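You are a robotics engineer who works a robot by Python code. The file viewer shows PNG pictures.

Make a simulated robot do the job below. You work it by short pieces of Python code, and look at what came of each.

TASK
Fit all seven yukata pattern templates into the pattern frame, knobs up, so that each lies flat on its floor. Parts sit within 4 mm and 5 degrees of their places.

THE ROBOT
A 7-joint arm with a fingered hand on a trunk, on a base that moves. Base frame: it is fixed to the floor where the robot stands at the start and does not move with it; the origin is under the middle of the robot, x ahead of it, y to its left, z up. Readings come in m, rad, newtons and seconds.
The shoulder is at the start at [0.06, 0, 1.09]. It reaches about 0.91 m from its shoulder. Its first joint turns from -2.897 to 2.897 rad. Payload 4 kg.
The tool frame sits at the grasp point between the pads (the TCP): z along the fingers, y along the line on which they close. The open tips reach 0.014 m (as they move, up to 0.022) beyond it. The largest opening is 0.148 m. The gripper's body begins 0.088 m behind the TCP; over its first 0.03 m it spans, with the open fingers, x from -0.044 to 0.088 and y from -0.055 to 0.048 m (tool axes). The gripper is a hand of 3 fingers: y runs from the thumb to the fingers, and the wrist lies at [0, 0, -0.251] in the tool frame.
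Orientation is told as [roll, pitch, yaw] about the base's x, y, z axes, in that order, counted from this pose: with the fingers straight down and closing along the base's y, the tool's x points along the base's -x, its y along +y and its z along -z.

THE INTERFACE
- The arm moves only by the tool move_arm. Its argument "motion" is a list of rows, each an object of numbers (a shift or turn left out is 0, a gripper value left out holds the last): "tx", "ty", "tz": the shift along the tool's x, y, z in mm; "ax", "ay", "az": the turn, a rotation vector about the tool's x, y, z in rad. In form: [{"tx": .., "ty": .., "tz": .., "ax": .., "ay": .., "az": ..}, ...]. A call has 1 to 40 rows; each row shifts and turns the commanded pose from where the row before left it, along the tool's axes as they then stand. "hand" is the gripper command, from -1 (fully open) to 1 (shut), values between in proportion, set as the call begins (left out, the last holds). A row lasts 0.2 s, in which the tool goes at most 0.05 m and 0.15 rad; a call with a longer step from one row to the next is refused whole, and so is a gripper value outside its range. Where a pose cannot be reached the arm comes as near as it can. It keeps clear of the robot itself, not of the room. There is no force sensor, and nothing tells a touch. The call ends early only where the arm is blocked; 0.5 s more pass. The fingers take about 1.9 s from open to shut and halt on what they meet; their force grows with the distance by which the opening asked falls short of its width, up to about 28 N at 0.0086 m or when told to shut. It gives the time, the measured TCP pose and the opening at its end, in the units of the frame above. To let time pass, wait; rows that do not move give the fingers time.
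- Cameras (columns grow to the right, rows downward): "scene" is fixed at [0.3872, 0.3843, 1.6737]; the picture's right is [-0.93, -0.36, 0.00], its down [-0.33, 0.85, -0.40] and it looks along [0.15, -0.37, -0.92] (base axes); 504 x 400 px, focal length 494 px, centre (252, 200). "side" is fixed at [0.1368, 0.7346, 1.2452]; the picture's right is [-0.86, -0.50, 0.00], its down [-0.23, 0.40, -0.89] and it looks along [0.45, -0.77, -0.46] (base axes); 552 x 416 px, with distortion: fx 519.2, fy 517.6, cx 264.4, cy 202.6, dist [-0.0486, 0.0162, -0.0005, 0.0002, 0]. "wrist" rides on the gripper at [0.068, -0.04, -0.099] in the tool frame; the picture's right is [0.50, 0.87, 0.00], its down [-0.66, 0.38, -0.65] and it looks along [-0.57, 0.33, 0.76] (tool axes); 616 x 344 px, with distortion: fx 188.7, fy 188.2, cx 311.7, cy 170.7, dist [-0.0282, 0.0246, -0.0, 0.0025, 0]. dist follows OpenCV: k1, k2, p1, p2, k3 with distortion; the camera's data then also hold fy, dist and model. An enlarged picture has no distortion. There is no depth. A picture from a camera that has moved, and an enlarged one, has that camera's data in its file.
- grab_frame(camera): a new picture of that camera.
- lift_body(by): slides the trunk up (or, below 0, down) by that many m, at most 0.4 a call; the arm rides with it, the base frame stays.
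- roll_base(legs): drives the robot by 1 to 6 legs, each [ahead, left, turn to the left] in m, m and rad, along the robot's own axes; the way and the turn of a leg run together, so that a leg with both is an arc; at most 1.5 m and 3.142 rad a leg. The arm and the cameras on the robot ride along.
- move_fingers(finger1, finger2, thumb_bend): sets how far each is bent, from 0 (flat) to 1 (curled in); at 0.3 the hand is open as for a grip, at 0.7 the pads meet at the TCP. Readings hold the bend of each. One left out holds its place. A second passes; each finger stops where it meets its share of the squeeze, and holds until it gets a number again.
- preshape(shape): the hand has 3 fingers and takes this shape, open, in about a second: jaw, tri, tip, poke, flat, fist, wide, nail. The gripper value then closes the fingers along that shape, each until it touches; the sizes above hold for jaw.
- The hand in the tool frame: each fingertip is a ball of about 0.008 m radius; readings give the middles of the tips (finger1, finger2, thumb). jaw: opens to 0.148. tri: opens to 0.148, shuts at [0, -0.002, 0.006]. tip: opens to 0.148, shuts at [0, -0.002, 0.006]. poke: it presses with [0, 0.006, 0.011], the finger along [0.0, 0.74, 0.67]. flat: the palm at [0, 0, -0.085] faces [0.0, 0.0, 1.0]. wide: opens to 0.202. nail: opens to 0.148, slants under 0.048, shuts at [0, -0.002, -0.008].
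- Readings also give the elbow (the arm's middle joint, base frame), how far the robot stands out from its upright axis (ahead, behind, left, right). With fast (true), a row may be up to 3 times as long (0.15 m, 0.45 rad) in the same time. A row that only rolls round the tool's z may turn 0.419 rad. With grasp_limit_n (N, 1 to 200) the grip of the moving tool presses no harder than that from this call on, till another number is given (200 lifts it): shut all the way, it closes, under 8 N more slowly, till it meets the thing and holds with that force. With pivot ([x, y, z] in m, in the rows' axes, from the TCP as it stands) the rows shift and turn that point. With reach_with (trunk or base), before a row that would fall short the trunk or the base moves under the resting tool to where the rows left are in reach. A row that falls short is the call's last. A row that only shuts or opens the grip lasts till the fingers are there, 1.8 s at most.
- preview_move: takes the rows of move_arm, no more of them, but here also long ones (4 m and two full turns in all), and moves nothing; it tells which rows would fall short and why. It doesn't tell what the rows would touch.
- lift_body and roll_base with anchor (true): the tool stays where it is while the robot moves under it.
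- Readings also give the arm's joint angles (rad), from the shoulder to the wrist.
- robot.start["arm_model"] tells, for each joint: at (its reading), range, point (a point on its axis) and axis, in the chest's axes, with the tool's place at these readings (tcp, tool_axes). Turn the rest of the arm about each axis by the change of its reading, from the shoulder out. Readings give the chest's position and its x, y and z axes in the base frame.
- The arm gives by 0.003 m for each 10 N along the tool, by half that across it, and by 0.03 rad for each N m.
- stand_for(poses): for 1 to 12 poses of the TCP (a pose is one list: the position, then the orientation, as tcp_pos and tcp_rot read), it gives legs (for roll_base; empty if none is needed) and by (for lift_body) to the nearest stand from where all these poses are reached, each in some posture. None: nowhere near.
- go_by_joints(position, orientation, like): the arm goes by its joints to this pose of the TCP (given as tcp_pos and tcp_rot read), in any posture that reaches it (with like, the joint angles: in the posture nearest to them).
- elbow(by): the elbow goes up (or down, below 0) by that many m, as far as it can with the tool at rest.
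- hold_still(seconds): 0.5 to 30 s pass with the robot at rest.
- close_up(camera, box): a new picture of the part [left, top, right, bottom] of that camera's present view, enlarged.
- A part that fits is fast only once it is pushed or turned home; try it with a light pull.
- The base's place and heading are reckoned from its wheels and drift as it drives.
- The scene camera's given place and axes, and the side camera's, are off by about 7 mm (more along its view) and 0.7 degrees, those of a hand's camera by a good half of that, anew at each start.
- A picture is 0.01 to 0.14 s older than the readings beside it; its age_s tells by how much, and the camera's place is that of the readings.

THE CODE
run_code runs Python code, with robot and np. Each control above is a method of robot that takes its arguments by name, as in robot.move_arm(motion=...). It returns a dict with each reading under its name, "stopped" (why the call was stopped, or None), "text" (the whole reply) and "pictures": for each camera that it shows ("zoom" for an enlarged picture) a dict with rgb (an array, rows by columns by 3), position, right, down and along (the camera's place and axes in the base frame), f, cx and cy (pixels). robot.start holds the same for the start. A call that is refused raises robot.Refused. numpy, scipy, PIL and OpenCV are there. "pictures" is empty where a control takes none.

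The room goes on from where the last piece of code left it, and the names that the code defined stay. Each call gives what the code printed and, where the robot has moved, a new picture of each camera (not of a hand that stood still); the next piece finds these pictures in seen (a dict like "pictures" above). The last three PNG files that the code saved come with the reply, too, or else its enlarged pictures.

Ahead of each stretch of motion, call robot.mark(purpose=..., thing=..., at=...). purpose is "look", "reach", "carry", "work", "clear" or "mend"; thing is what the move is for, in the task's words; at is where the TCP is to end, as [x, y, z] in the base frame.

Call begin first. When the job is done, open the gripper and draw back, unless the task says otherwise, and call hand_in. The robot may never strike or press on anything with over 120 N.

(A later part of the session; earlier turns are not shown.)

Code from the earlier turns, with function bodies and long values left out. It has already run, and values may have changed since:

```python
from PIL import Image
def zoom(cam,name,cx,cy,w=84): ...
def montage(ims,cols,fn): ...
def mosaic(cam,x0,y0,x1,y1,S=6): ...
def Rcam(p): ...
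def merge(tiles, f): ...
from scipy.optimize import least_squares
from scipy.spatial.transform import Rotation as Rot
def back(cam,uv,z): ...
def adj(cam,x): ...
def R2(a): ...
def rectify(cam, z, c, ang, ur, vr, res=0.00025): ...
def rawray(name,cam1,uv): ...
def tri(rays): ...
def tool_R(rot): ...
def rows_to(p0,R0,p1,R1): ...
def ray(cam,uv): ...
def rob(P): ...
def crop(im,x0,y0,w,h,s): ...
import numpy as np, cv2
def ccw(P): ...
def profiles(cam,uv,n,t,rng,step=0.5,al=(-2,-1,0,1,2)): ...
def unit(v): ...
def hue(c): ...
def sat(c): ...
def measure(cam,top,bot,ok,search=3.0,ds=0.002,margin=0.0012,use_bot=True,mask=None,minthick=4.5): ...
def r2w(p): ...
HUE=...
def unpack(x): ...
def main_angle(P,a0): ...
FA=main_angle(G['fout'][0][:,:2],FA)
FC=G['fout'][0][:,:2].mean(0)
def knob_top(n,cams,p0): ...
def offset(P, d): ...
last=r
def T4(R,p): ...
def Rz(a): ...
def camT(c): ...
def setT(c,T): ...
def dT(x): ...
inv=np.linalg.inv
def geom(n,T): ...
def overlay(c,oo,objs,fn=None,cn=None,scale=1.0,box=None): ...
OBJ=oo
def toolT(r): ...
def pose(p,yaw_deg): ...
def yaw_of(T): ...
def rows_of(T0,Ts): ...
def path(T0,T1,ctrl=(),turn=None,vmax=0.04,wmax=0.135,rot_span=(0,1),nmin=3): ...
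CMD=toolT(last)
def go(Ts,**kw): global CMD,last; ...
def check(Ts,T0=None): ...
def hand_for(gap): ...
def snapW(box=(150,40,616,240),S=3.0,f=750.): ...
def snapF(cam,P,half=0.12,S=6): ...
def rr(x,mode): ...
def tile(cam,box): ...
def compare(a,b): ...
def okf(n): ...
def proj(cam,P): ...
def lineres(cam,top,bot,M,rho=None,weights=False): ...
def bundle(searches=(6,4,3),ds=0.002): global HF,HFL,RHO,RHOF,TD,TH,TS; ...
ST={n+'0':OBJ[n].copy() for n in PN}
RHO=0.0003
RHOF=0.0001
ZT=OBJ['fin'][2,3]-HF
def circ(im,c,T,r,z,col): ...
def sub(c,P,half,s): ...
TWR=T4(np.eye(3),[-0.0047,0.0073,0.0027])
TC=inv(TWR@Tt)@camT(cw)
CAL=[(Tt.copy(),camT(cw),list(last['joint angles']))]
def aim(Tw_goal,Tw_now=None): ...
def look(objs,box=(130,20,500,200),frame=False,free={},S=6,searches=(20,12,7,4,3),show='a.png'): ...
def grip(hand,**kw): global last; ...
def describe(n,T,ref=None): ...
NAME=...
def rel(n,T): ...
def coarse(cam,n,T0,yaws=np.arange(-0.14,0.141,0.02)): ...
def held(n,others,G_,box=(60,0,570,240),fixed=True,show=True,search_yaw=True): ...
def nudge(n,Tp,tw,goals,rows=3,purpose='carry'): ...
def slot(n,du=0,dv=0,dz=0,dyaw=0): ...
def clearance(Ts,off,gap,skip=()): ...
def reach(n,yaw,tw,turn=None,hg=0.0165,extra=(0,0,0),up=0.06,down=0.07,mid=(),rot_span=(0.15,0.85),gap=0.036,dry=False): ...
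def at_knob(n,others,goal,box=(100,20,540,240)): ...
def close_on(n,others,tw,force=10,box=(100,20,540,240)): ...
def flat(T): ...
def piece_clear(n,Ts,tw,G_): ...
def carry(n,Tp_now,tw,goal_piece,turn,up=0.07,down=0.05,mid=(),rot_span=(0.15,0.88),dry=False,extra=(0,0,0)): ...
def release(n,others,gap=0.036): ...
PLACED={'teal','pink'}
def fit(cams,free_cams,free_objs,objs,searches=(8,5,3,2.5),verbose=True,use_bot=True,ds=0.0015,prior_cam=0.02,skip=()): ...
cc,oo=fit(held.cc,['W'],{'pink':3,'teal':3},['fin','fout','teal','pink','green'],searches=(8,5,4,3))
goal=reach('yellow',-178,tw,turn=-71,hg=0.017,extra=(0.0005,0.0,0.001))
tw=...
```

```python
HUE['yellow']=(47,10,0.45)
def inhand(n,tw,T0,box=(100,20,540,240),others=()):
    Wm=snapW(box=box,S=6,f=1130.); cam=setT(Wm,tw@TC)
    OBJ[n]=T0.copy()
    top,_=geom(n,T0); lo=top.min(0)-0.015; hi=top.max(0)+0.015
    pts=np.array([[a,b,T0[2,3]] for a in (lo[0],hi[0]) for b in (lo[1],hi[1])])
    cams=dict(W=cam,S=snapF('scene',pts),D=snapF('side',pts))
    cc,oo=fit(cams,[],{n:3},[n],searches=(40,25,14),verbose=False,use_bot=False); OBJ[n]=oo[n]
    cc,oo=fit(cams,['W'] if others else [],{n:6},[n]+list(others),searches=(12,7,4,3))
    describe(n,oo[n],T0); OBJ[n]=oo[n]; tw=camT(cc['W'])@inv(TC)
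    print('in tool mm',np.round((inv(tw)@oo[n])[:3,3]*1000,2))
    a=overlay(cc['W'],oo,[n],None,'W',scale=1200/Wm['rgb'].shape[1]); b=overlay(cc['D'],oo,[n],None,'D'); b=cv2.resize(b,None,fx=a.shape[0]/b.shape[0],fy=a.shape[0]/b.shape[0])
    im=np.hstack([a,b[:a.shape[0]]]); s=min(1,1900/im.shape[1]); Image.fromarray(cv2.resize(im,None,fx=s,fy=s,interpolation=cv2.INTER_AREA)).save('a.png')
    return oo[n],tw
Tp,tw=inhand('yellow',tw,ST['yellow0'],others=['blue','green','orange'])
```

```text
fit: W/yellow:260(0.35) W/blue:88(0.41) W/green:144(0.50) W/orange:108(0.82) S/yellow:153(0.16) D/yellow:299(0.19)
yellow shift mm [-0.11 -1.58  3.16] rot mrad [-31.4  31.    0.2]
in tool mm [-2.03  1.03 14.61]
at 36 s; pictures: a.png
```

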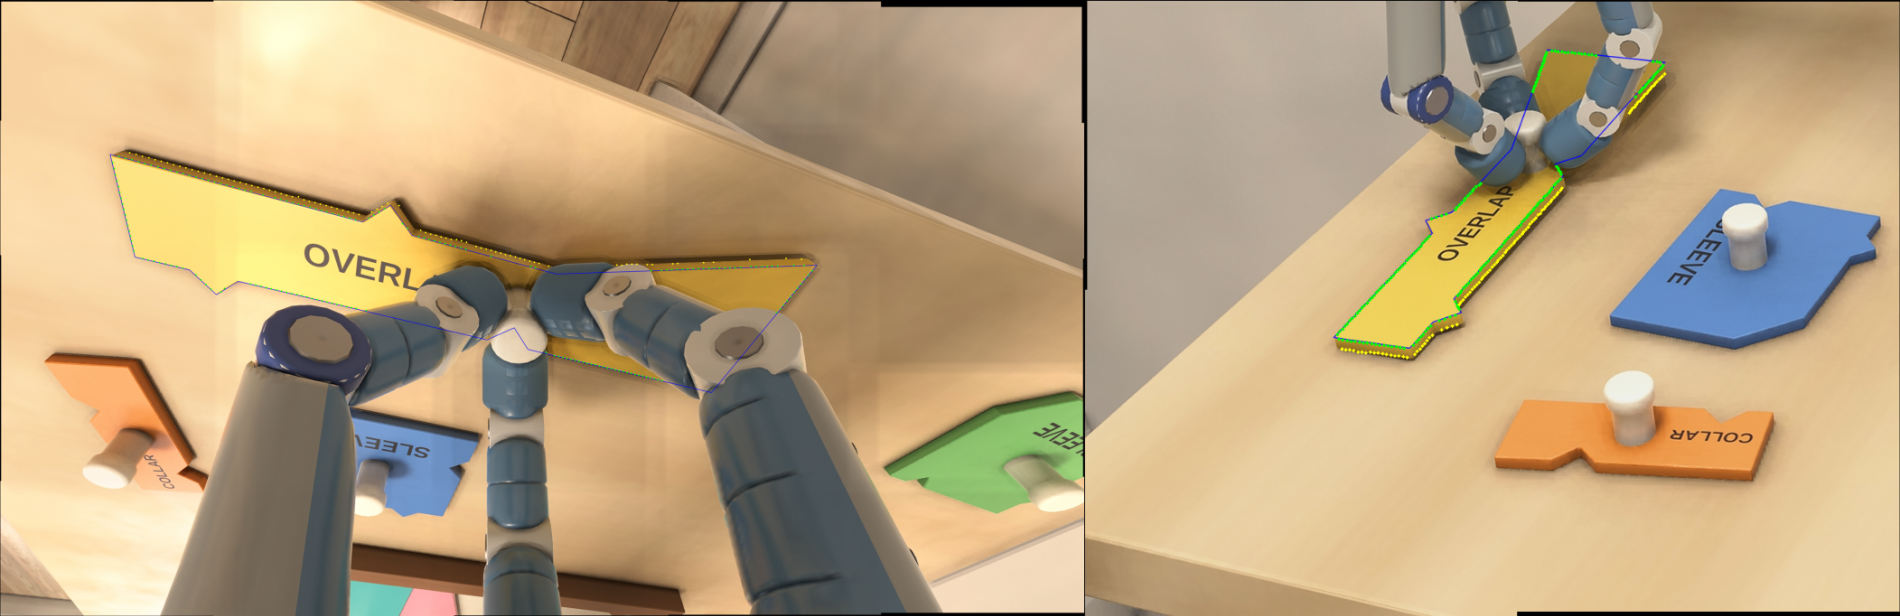

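```python
Ts,GR=carry('yellow',Tp,tw,slot('yellow',du=0.0,dv=-0.0005,dz=0.019),turn=88,up=0.085,down=0.055,extra=(0.001,-0.0006,-0.001))
def held(n,others,G_,box=(60,0,570,240),show=True,search_yaw=True,dof=6):
    Wm=snapW(box=box,S=6,f=1130.); Tt=toolT(last)
    cc,_=fit(dict(W=setT(Wm,TWR@Tt@TC)),['W'],{},others,searches=(30,18,10,5),ds=0.003,verbose=False)
    tw=camT(cc['W'])@inv(TC)
    c0=np.r_[FC,ZT+0.015]; pts=np.array([c0+np.r_[R2(FA)@[a*0.12,b*0.13],0] for a in(-1,1) for b in(-1,1)])
    cc['S']=snapF('scene',pts); cc['D']=snapF('side',pts)
    OBJ[n]=tw@G_
    if dof==3: OBJ[n]=flat(OBJ[n]); OBJ[n][2,3]=slot(n)[2,3]
    if search_yaw:
        OBJ[n]=coarse(cc['W'],n,OBJ[n])
        c2=dict(cc); c2['W']=cc['W']
        cc,oo=fit(cc,[],{n:dof},[n],searches=(35,25,16),verbose=False,use_bot=False); OBJ[n]=oo[n]
    cc,oo=fit(cc,[],{n:dof},[n],searches=(12,7),verbose=False); OBJ[n]=oo[n]
    cc,oo=fit(cc,['W'],{n:dof},others+[n],searches=(6,4,3))
    tw=camT(cc['W'])@inv(TC); pr=TWR@Tt; OBJ[n]=oo[n]
    CAL.append((Tt,camT(cc['W']),list(last['joint angles'])))
    print('tool world',tw[:3,3],'yaw',round(yaw_of(tw),2),'true-CMD',np.round((tw[:3,3]-CMD[:3,3])*1000,2))
    rel(n,oo[n])
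    Gn=inv(tw)@oo[n]; d=inv(G_)@Gn; print('moved in hand mm',np.round(d[:3,3]*1000,2),'mrad',np.round(Rot.from_matrix(d[:3,:3]).as_rotvec()*1000,1),'depth',round(Gn[2,3]*1000,1))
    overlay(cc['W'],oo,others+[n],'a.png','W',scale=1500/Wm['rgb'].shape[1])
    if show:
        a=overlay(cc['S'],oo,[n],None,'S'); b=overlay(cc['D'],oo,[n],None,'D')[:,:1150]
        h=max(a.shape[0],b.shape[0]); im=np.hstack([np.pad(i,((0,h-i.shape[0]),(0,0),(0,0))) for i in (a,b)])
        s=min(1,1600/im.shape[1]); Image.fromarray(cv2.resize(im,None,fx=s,fy=s,interpolation=cv2.INTER_AREA)).save('b.png')
    held.cc=cc
    return oo[n],tw,Gn
OTH=['fin','fout','teal','pink','red','green']
if Ts is not None: Tp,tw,GR=held('yellow',OTH,GR)
```

```text
z [0.775 0.797 0.811 0.819 0.825 0.828 0.831 0.833 0.834 0.834 0.833 0.832 0.83  0.828 0.824 0.819 0.811 0.797 0.789]
yaw [-178. -178. -173. -167. -161. -156. -150. -145. -139. -133. -128. -122. -117. -111. -105.  -99.  -92.  -90.  -90.]
least template-knob clearance mm 17.2 ('pink', 17)
least finger-knob clearance mm 21.2 ('pink', 18)
every row is in reach
rows 19 stopped None tcp [0.4933, 0.0598, 0.7868] [-0.032, 0.03, -1.571] err mm [ 1.93  0.63 -2.09] err mrad [-6.2  2.7 -1.8]
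gap 0.0122 tips [[0.011, 0.0053, 0.0046], [-0.0114, 0.0054, 0.0054], [0.0001, -0.0123, 0.0055]] q [-0.389, 0.663, -0.347, 2.241, 0.709, 0.384, -0.569] chest [0.0932, 0.0247, 1.0889] t 39.8
fit: W/fin:213(0.62) W/fout:282(0.17) W/teal:47(0.96) W/pink:163(0.48) W/red:121(0.39) W/yellow:311(0.30) S/yellow:274(0.15) D/yellow:353(0.20)
tool world [0.4878 0.068  0.7892] yaw -89.94 true-CMD [-3.52  8.83  0.31]
yellow vs slot: du -0.85 dv 0.36 dz 18.96 mm | tilt about u 37.8 v 43.9 | yaw 5.9 mrad
moved in hand mm [-0.84  0.93  0.66] mrad [44.9 40.4  6.9] depth 14.0
at 40 s; pictures: scene, wrist, side, a.png, b.png
```

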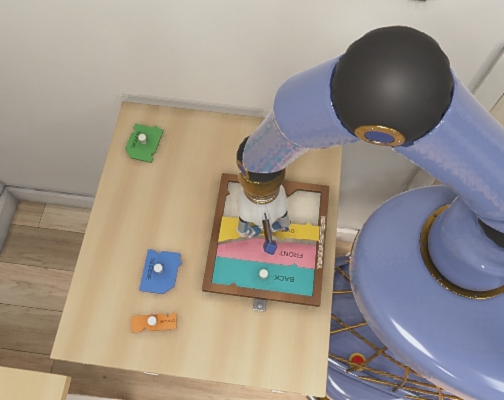

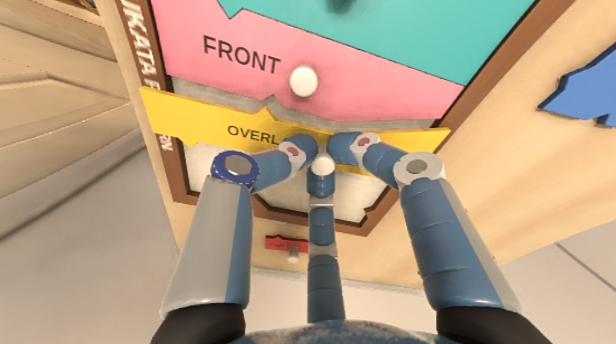

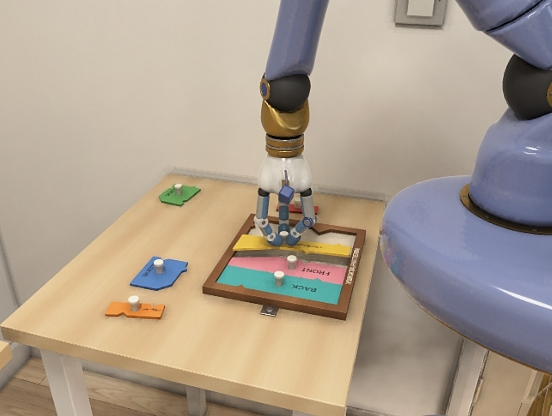

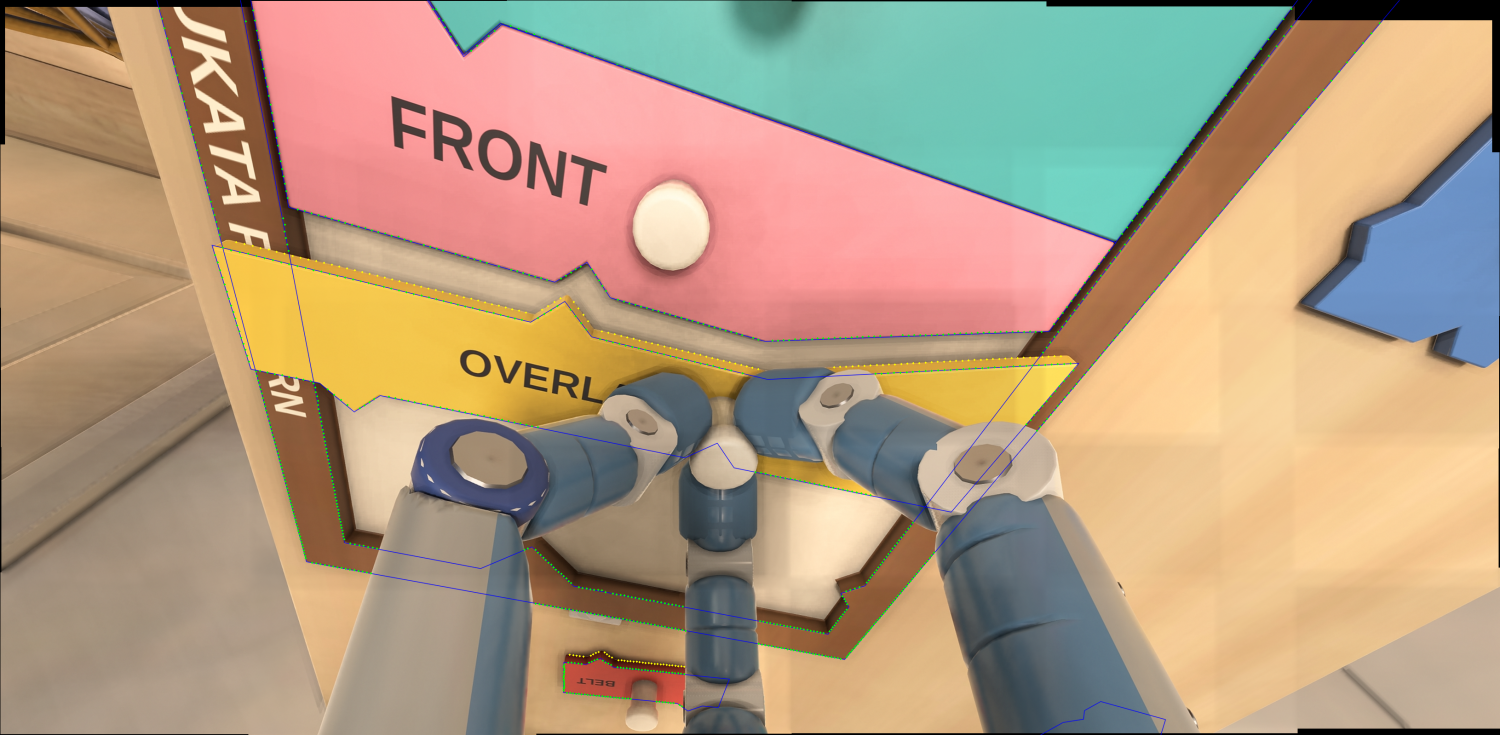

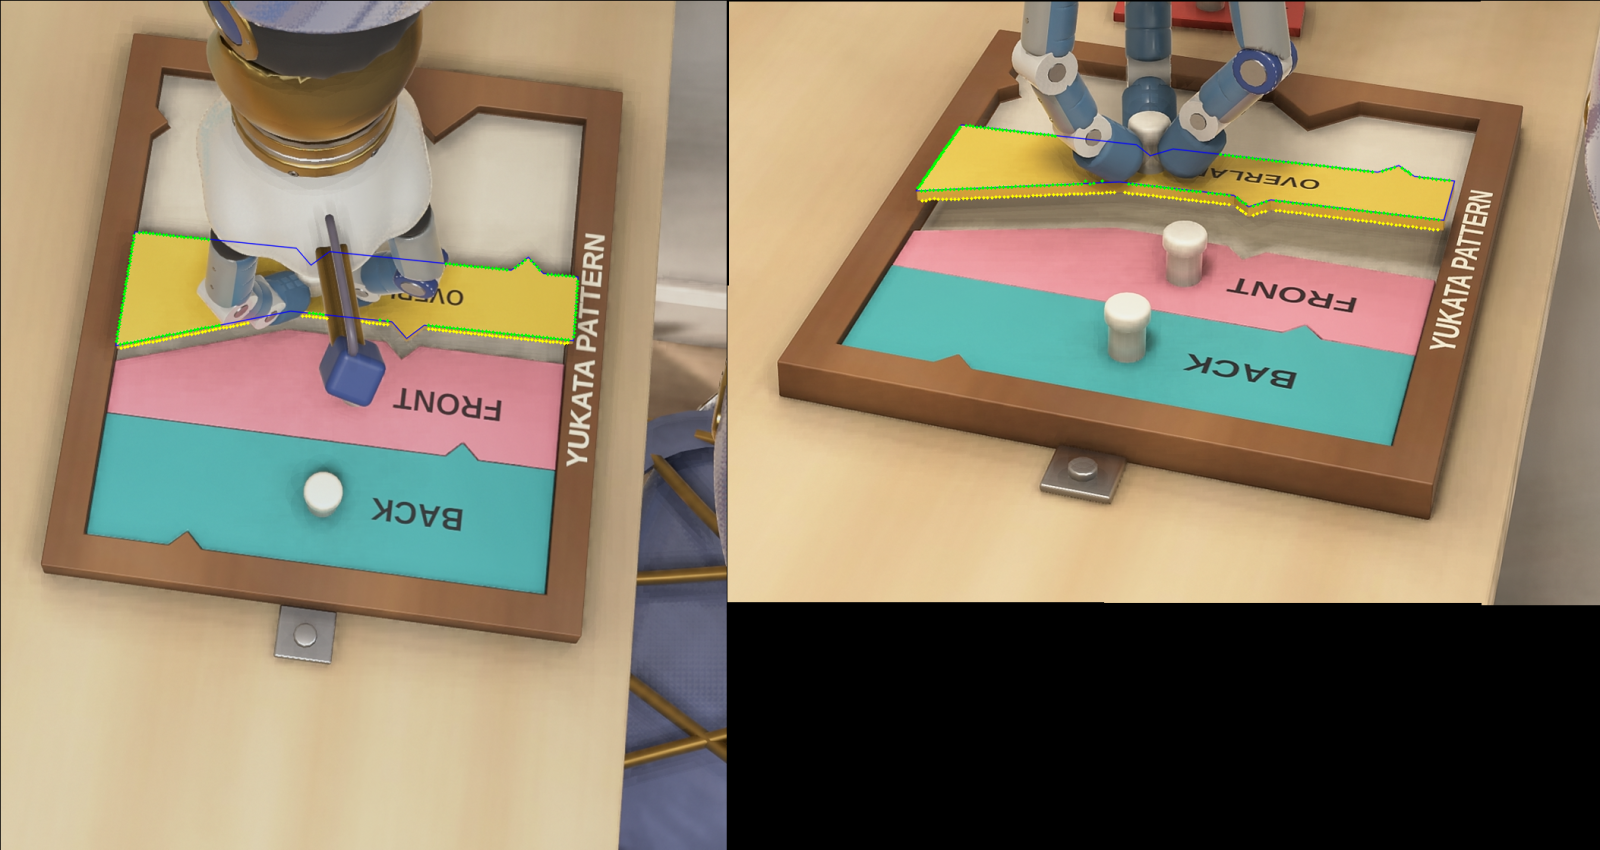

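```python
nudge('yellow',Tp,tw,[(slot('yellow',du=0.0,dv=-0.0004,dz=0.0082),3)])
Tp,tw,GR=held('yellow',OTH,GR,search_yaw=False,show=False)
```

```text
rows 3 stopped None tcp [0.4915, 0.0594, 0.7769] [0.024, 0.011, -1.57] err mm [-0.17  0.4  -1.21] err mrad [ 1.  -1.6  3.8]
gap 0.0122 tips [[0.011, 0.0053, 0.0046], [-0.0114, 0.0054, 0.0054], [0.0001, -0.0123, 0.0055]] q [-0.342, 0.668, -0.269, 2.283, 0.768, 0.251, -0.621] chest [0.0934, 0.0247, 1.0889] t 40.8
fit: W/fin:215(0.80) W/fout:301(0.20) W/teal:38(0.98) W/pink:126(0.56) W/red:121(0.53) W/yellow:303(0.34) S/yellow:106(0.10) D/yellow:346(0.19)
tool world [0.4869 0.0675 0.7784] yaw -89.98 true-CMD [-4.8   8.51  0.32]
yellow vs slot: du -1.29 dv -0.28 dz 8.28 mm | tilt about u 10.0 v 2.4 | yaw 3.1 mrad
moved in hand mm [-0.    0.01  0.08] mrad [ 1.5  3.7 -1.4] depth 13.9
at 41 s; pictures: scene, wrist, side, a.png
```

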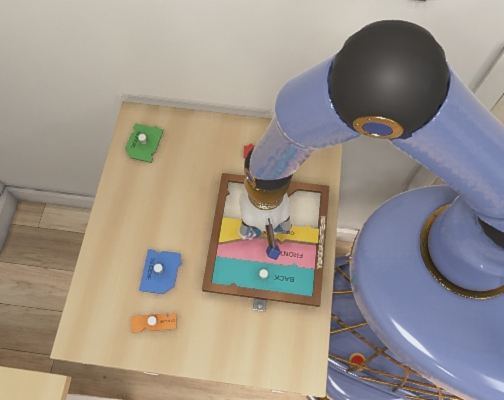

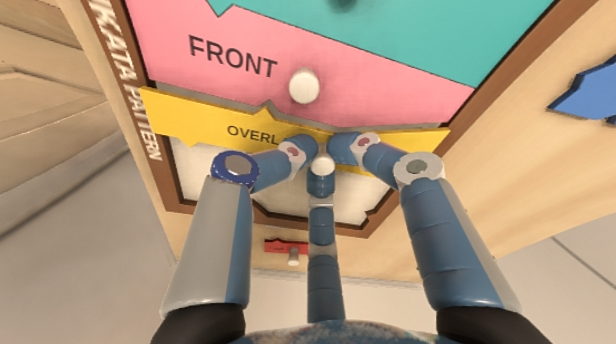

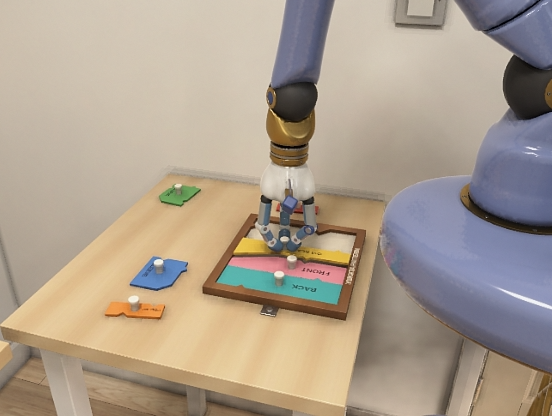

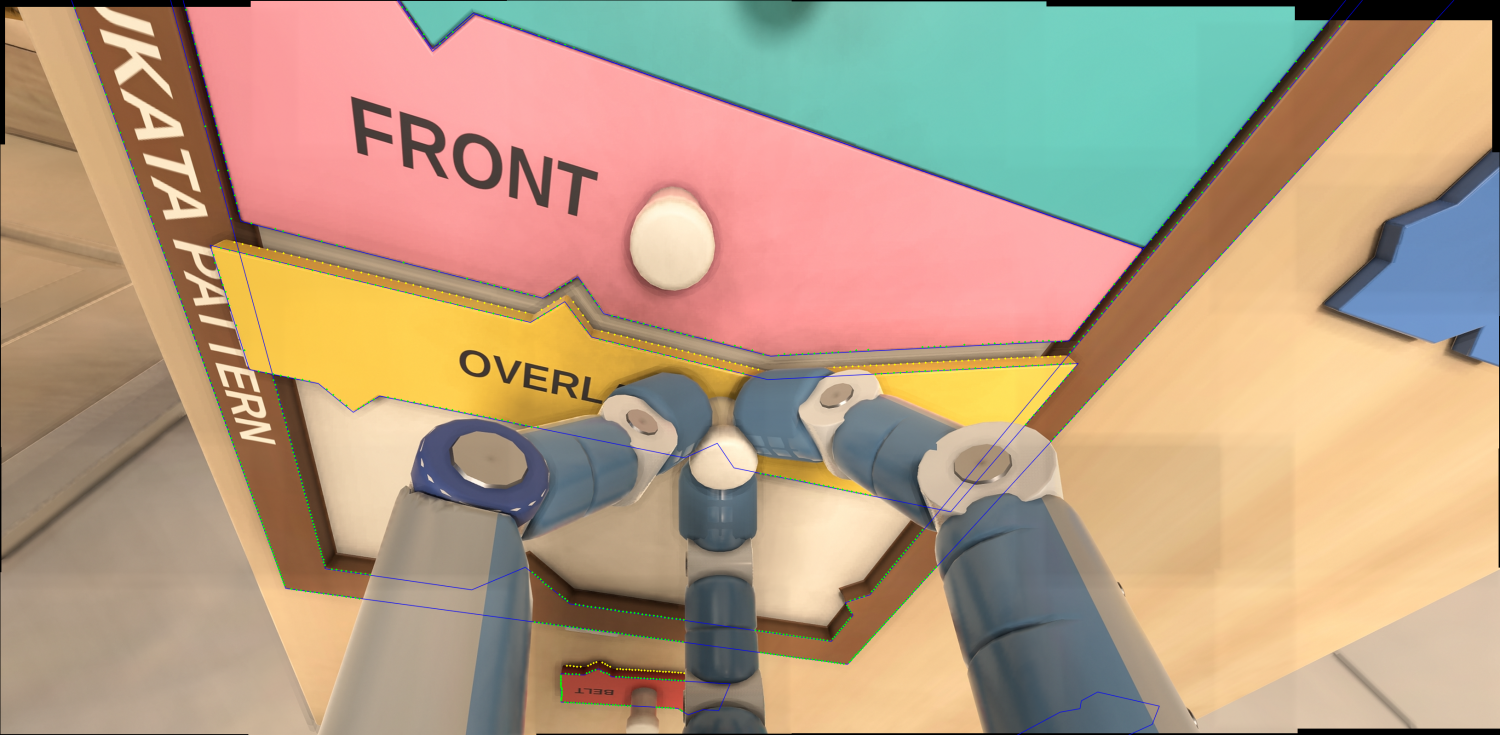

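```python
nudge('yellow',Tp,tw,[(slot('yellow',du=0.0,dv=-0.0002,dz=0.007),2)])
Tp,tw,GR=held('yellow',OTH,GR,search_yaw=False,show=False)
d=inv(slot('yellow'))@Tp
if abs(d[0,3])<0.00055 and d[1,3]<0.0008:
    nudge('yellow',Tp,tw,[(slot('yellow',du=d[0,3]*0.5,dv=-0.0002,dz=0.001),3),(slot('yellow',du=-0.0001,dv=0.0019,dz=0.0),2)])
    PLACED.add('yellow')
    Tp,tw,GR=held('yellow',OTH,GR,search_yaw=False,show=True)
```

```text
rows 2 stopped None tcp [0.4938, 0.0601, 0.7752] [0.029, 0.004, -1.578] err mm [ 0.96  0.58 -1.62] err mrad [ 3.  -1.8 -1.1]
gap 0.0122 tips [[0.011, 0.0053, 0.0046], [-0.0114, 0.0054, 0.0054], [0.0001, -0.0123, 0.0055]] q [-0.356, 0.674, -0.276, 2.281, 0.771, 0.246, -0.607] chest [0.0933, 0.025, 1.0888] t 41.3
fit: W/fin:226(0.85) W/fout:301(0.23) W/teal:35(1.00) W/pink:131(0.86) W/red:123(0.52) W/yellow:310(0.32) S/yellow:106(0.08) D/yellow:336(0.18)
tool world [0.4886 0.0677 0.7771] yaw -90.27 true-CMD [-4.24  8.2   0.29]
yellow vs slot: du 0.50 dv -0.61 dz 7.04 mm | tilt about u 1.0 v -3.6 | yaw -2.0 mrad
moved in hand mm [-0.02  0.05  0.07] mrad [ 1.9  0.6 -0.1] depth 13.9
rows 5 stopped None tcp [0.4934, 0.0627, 0.7685] [0.029, 0.004, -1.58] err mm [ 1.7   0.87 -1.28] err mrad [ 4.8 -5.1 -5.1]
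gap 0.0122 tips [[0.011, 0.0053, 0.0046], [-0.0114, 0.0054, 0.0054], [0.0001, -0.0123, 0.0055]] q [-0.339, 0.693, -0.25, 2.278, 0.784, 0.223, -0.614] chest [0.0932, 0.0247, 1.0889] t 42.5
fit: W/fin:252(0.98) W/fout:303(0.19) W/teal:30(0.99) W/pink:238(0.26) W/red:121(0.64) W/yellow:195(0.36) S/yellow:106(0.27) D/yellow:201(0.17)
tool world [0.4878 0.0696 0.77  ] yaw -90.39 true-CMD [-3.88  7.74  0.25]
yellow vs slot: du 0.02 dv 1.32 dz 0.09 mm | tilt about u -2.4 v -0.7 | yaw -3.5 mrad
moved in hand mm [-0.16 -0.03  0.12] mrad [-1.1  2.7  0.7] depth 13.7
at 43 s; pictures: scene, wrist, side, a.png, b.png
```

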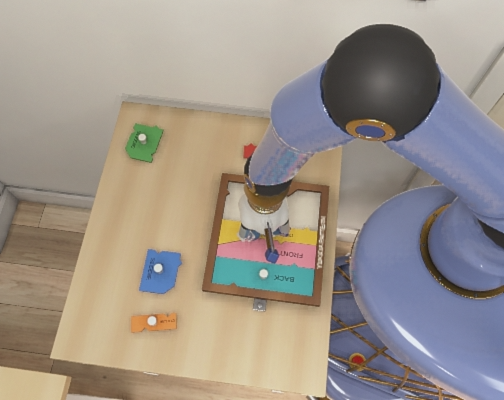

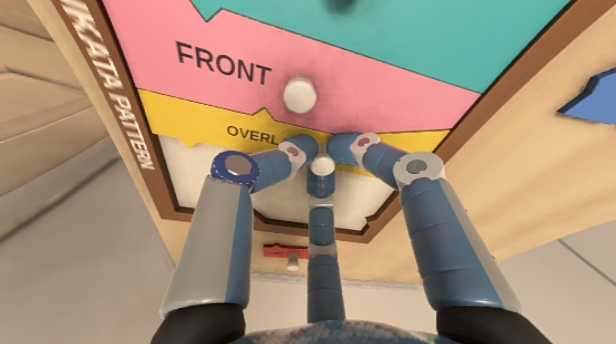

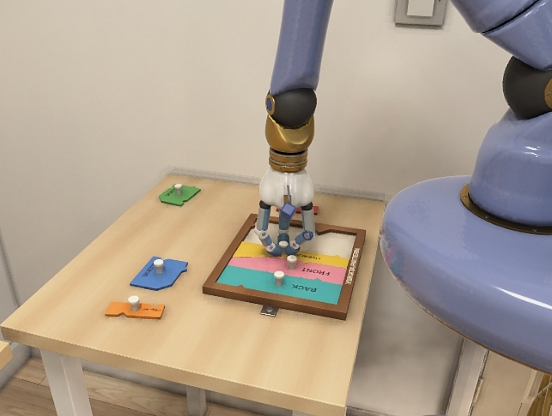

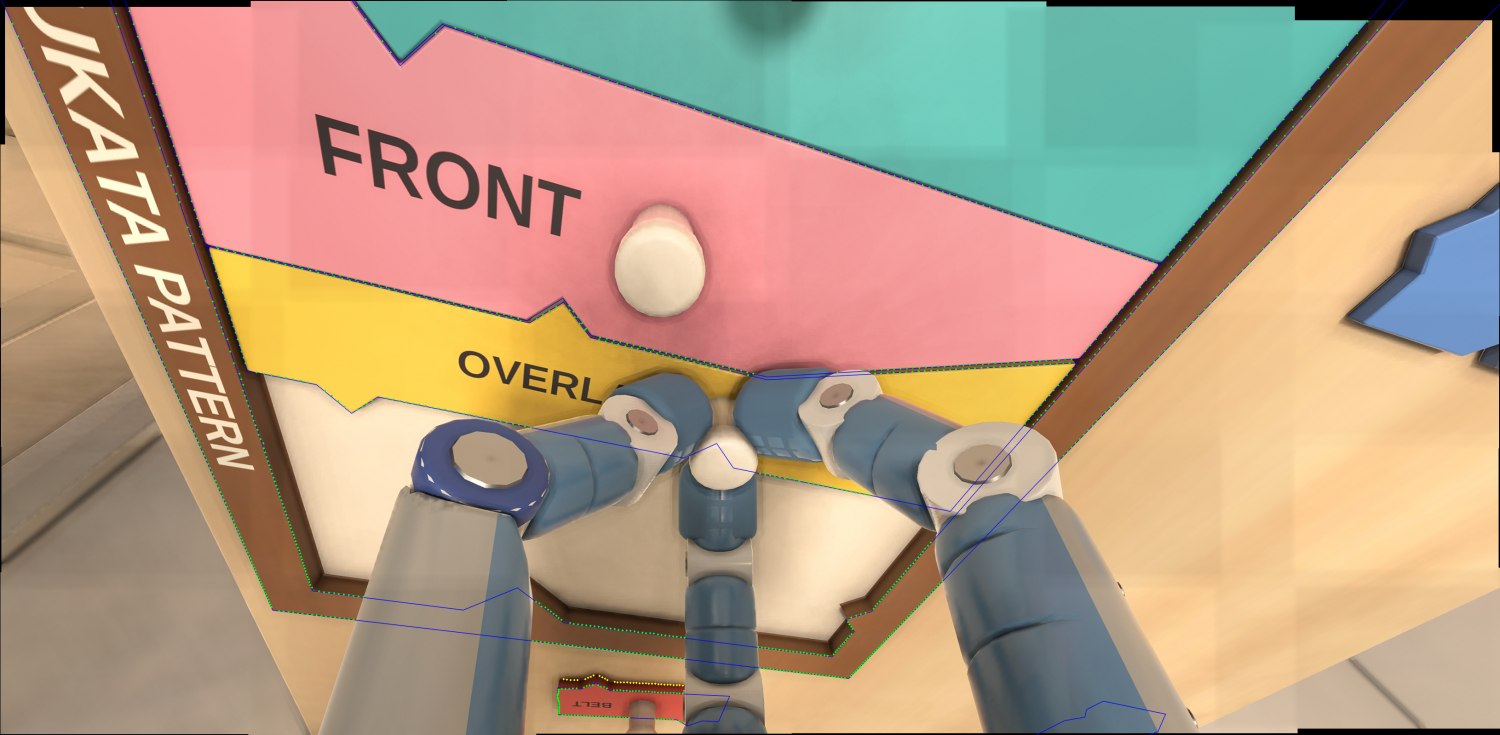

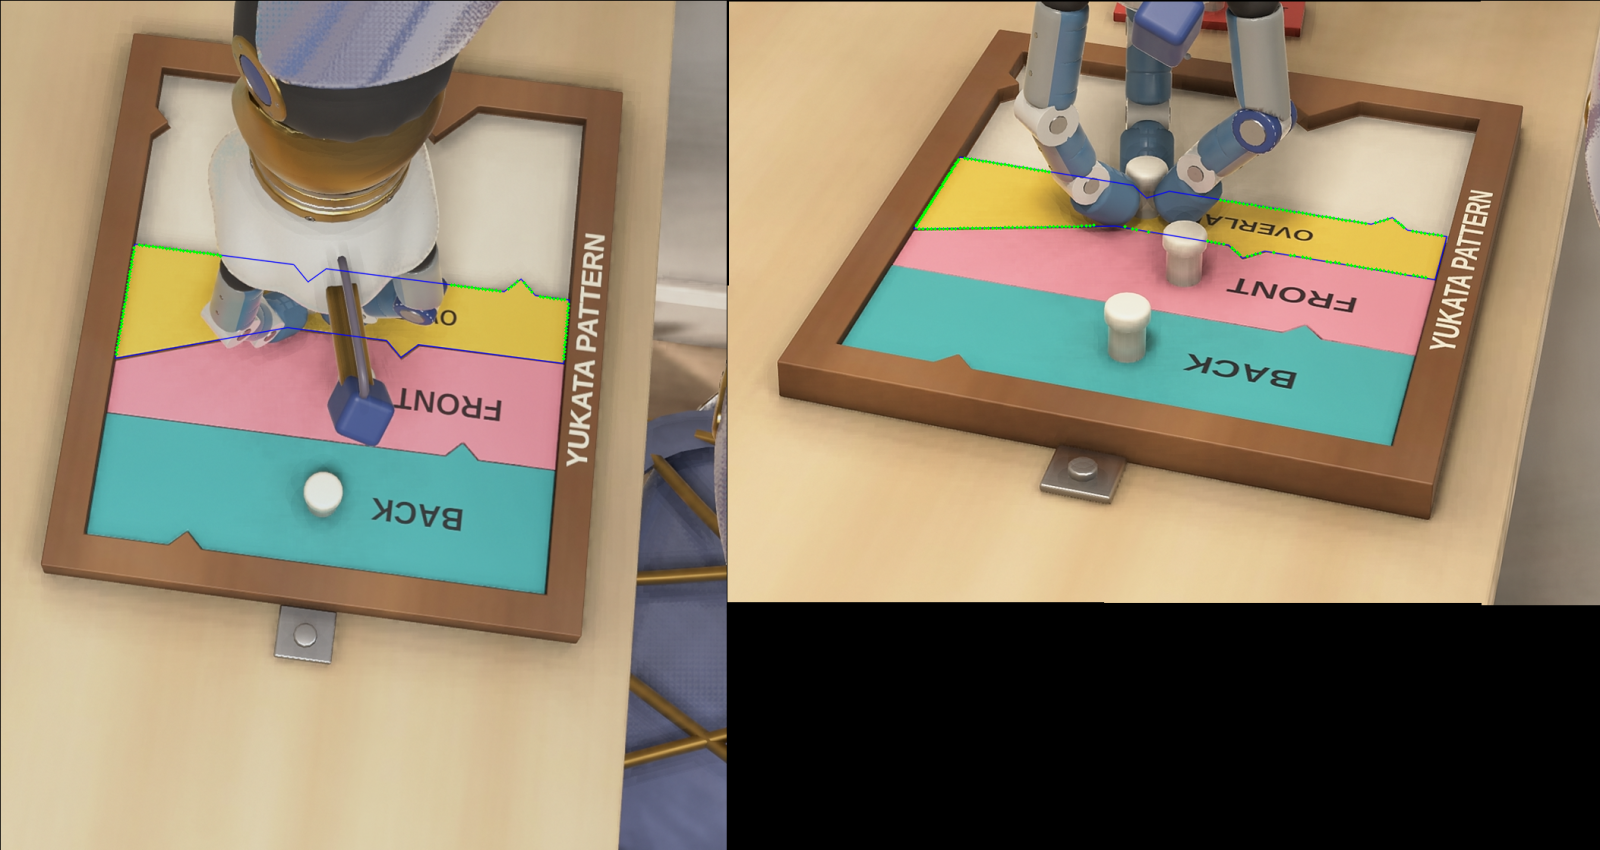

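```python
def release(n,others,gap=0.036):
    if clearance([CMD],tw[:3,3]-CMD[:3,3],gap,skip=[n])<0.002: return tw
    robot.mark(purpose='clear',thing=NAME[n],at=CMD[:3,3].tolist())
    grip(hand_for(gap)); PLACED.add(n)
    Tp,tw_,_=held(n,others,GR,search_yaw=False,show=False,dof=3)
    return tw_
tw=release('yellow',OTH)
reach('blue',-75,tw,hg=0.0168,extra=(0.0,0.0,0.0005),dry=True)
# is the sleeve's place in reach after the half turn?
Ta=pose(OBJ['blue'][:3,3]+[0.004,-0.008,0.06],-75); Tb=pose(slot('blue')[:3,3]+[0.004,-0.008,0.014],105)
Ts=[Ta]+[pose(Ta[:3,3]*(1-s)+(Tb[:3,3]+[0,0,0.04])*s,-75-180*s) for s in (0.25,0.5,0.75,1)]+[Tb]
check(Ts)
```

```text
least finger-knob clearance mm 12.9 ('pink', 0)
gap 0.0376 tips [[0.0214, 0.0133, 0.0068], [-0.0217, 0.0131, 0.0058], [0.0001, -0.0265, 0.0059]] bend [0.61, 0.61, 0.6] tcp [0.4933, 0.0629, 0.7683] [0.025, 0.003, -1.578] t 44.1 None
fit: W/fin:256(0.91) W/fout:312(0.18) W/teal:33(0.99) W/pink:186(0.22) W/red:124(0.64) W/yellow:194(0.77) S/yellow:103(0.33) D/yellow:151(0.15)
tool world [0.4876 0.0701 0.7698] yaw -90.39 true-CMD [-4.05  8.25  0.02]
yellow vs slot: du -0.13 dv 1.74 dz 0.00 mm | tilt about u 0.0 v 0.0 | yaw -0.6 mrad
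moved in hand mm [-0.1  -0.13  0.15] mrad [2.2 0.6 2.9] depth 13.6
z [0.779 0.799 0.812 0.817 0.82  0.819 0.816 0.809 0.794 0.774 0.765]
yaw [-90. -90. -88. -85. -83. -81. -79. -77. -75. -75. -75.]
least finger-knob clearance mm 7.3 ('yellow', 1)
every row is in reach
every row is in reach
fingertips at the last pose, as now bent (base frame): [[0.422, -0.038, 0.763], [0.41, 0.005, 0.763], [0.454, -0.006, 0.764]]
at 44 s; pictures: scene, wrist, side, a.png
```

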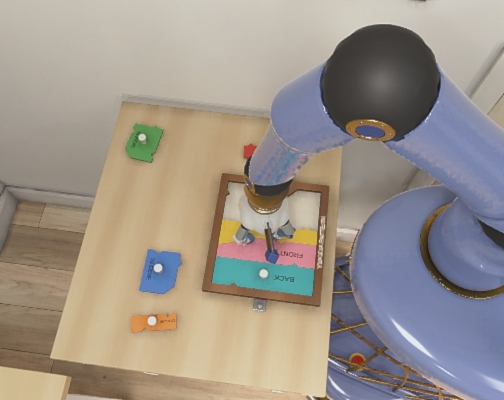

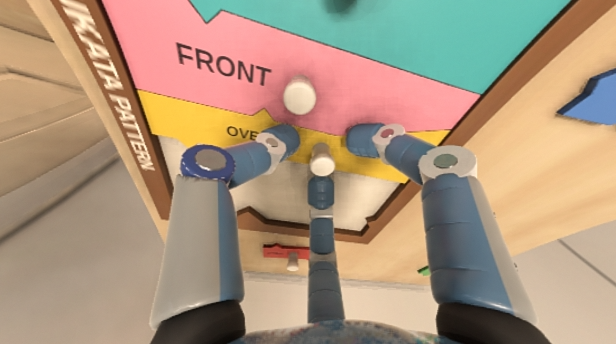

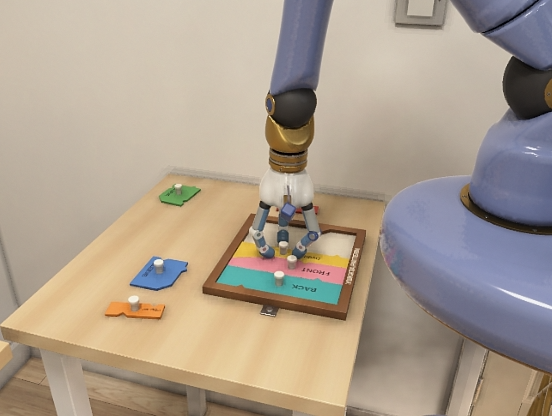

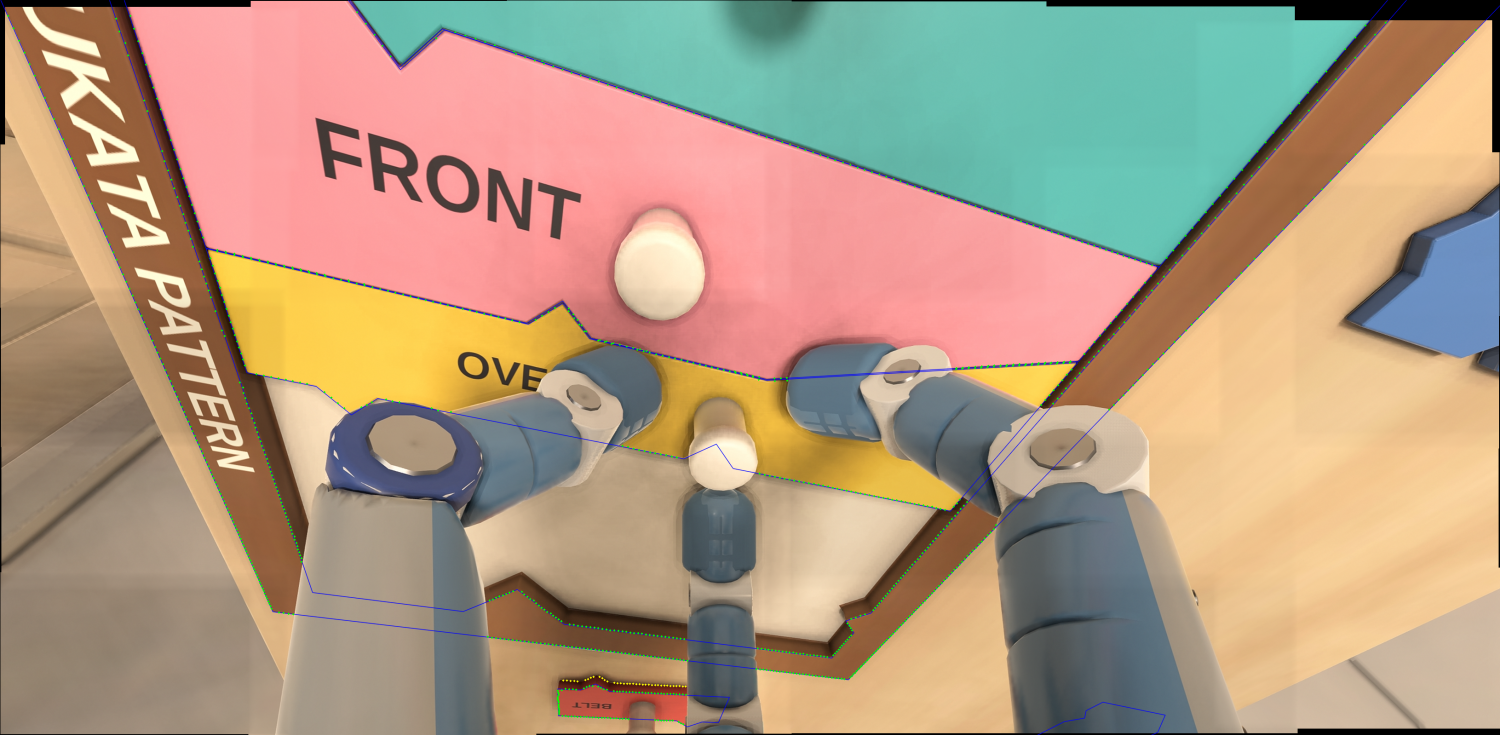

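```python
goal=reach('blue',-75,tw,hg=0.0168,extra=(-0.0003,0.0,0.0005))
if goal is not None: tw=at_knob('blue',['fout','green','orange'],goal,box=(60,0,560,240))
```

```text
z [0.779 0.799 0.812 0.817 0.82  0.819 0.816 0.809 0.794 0.774 0.765]
yaw [-90. -90. -88. -85. -83. -81. -79. -77. -75. -75. -75.]
least finger-knob clearance mm 7.3 ('yellow', 1)
every row is in reach
rows 11 stopped None tcp [0.6466, 0.2038, 0.7625] [-0.009, -0.002, -1.304] err mm [ 1.69  0.77 -2.88] err mrad [-3.   5.9  2.2]
gap 0.0381 tips [[0.0236, 0.0127, 0.0059], [-0.0217, 0.0131, 0.0058], [0.0001, -0.0265, 0.0059]] q [-0.635, 1.037, -0.431, 1.499, 0.562, 0.74, -0.3] chest [0.0917, 0.0252, 1.0905] t 46.7
fit: W/fout:136(0.54) W/orange:38(1.71) W/blue:122(0.85)
tool world [0.6411 0.2109 0.7641] yaw -74.01 vs predicted mm [-0.79 -0.19 -1.09] mrad [-1.9 -3.9 12.3]
tool - knob mm [-0.05 -0.37 16.01] true-CMD [-3.8   7.88 -1.28] tilt mrad [-4.2 -6.3]
at 47 s; pictures: scene, wrist, side, a.png
```

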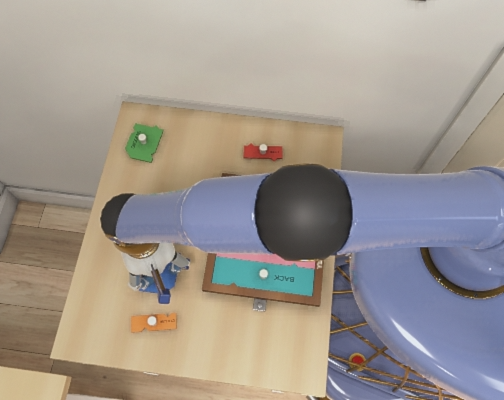

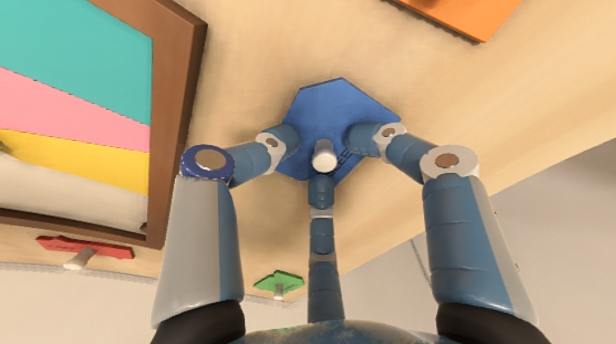

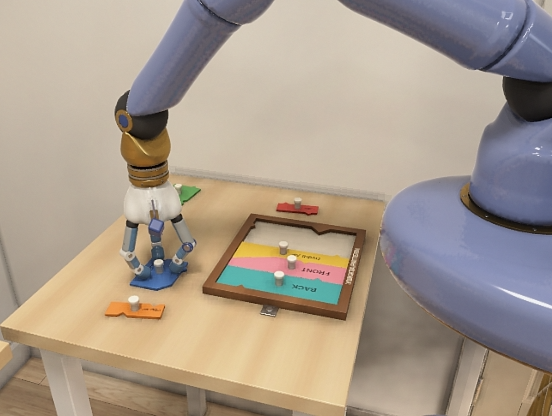

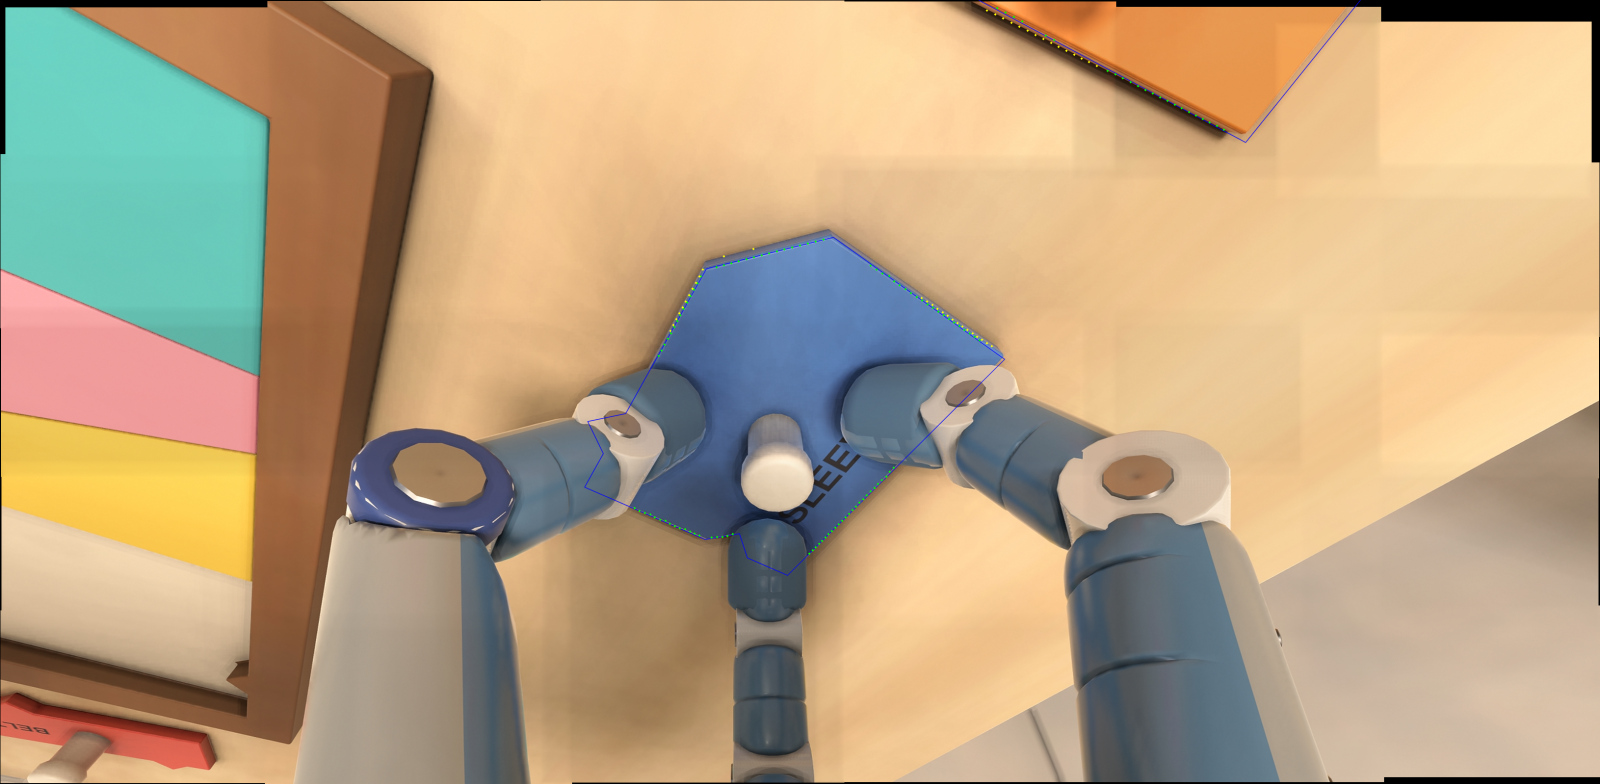

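```python
grip(1,grasp_limit_n=10)
def camfit(others,box=(60,0,570,240)):
    Wm=snapW(box=box,S=6,f=1130.); Tt=toolT(last)
    cc,_=fit(dict(W=setT(Wm,TWR@Tt@TC)),['W'],{},others,searches=(40,25,15,8,5),ds=0.003,use_bot=False)
    tw=camT(cc['W'])@inv(TC); pr=TWR@Tt
    print('tool world',tw[:3,3],'vs predicted mm',np.round((tw[:3,3]-pr[:3,3])*1000,2),'mrad',np.round(Rot.from_matrix(tw[:3,:3]@pr[:3,:3].T).as_rotvec()*1000,1),'true-CMD',np.round((tw[:3,3]-CMD[:3,3])*1000,2))
    return tw
O2=['fout','fin','teal','pink','yellow','red','green','orange']
tw=camfit(O2)
Tp,tw=inhand('blue',tw,ST['blue0'],others=O2,box=(60,0,570,280))
```

```text
gap 0.0117 tips [[0.011, 0.0058, 0.0047], [-0.0101, 0.0044, 0.0049], [0.0001, -0.0132, 0.0054]] bend [0.68, 0.69, 0.66] tcp [0.6468, 0.2038, 0.7625] [-0.007, -0.001, -1.304] t 48.6 None
fit: W/fout:82(0.28) W/fin:78(0.40) W/teal:12(0.62) W/pink:16(0.44) W/yellow:33(0.39) W/red:46(1.60) W/orange:19(0.80)
tool world [0.6412 0.2109 0.7641] vs predicted mm [-0.87 -0.17 -1.08] mrad [-1.6 -0.2  0.1] true-CMD [-3.67  7.9  -1.26]
fit: W/blue:103(0.67) W/fout:178(0.31) W/fin:155(0.59) W/teal:22(0.90) W/pink:32(0.37) W/yellow:67(0.24) W/red:149(1.35) W/green:236(0.41) W/orange:44(0.96) S/blue:10(0.35) D/blue:205(0.19)
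blue shift mm [-0.73 -1.16  1.56] rot mrad [ 5.5 -7.7 -9.6]
in tool mm [-0.66 -0.91 14.58]
at 49 s; pictures: scene, wrist, side, a.png
```

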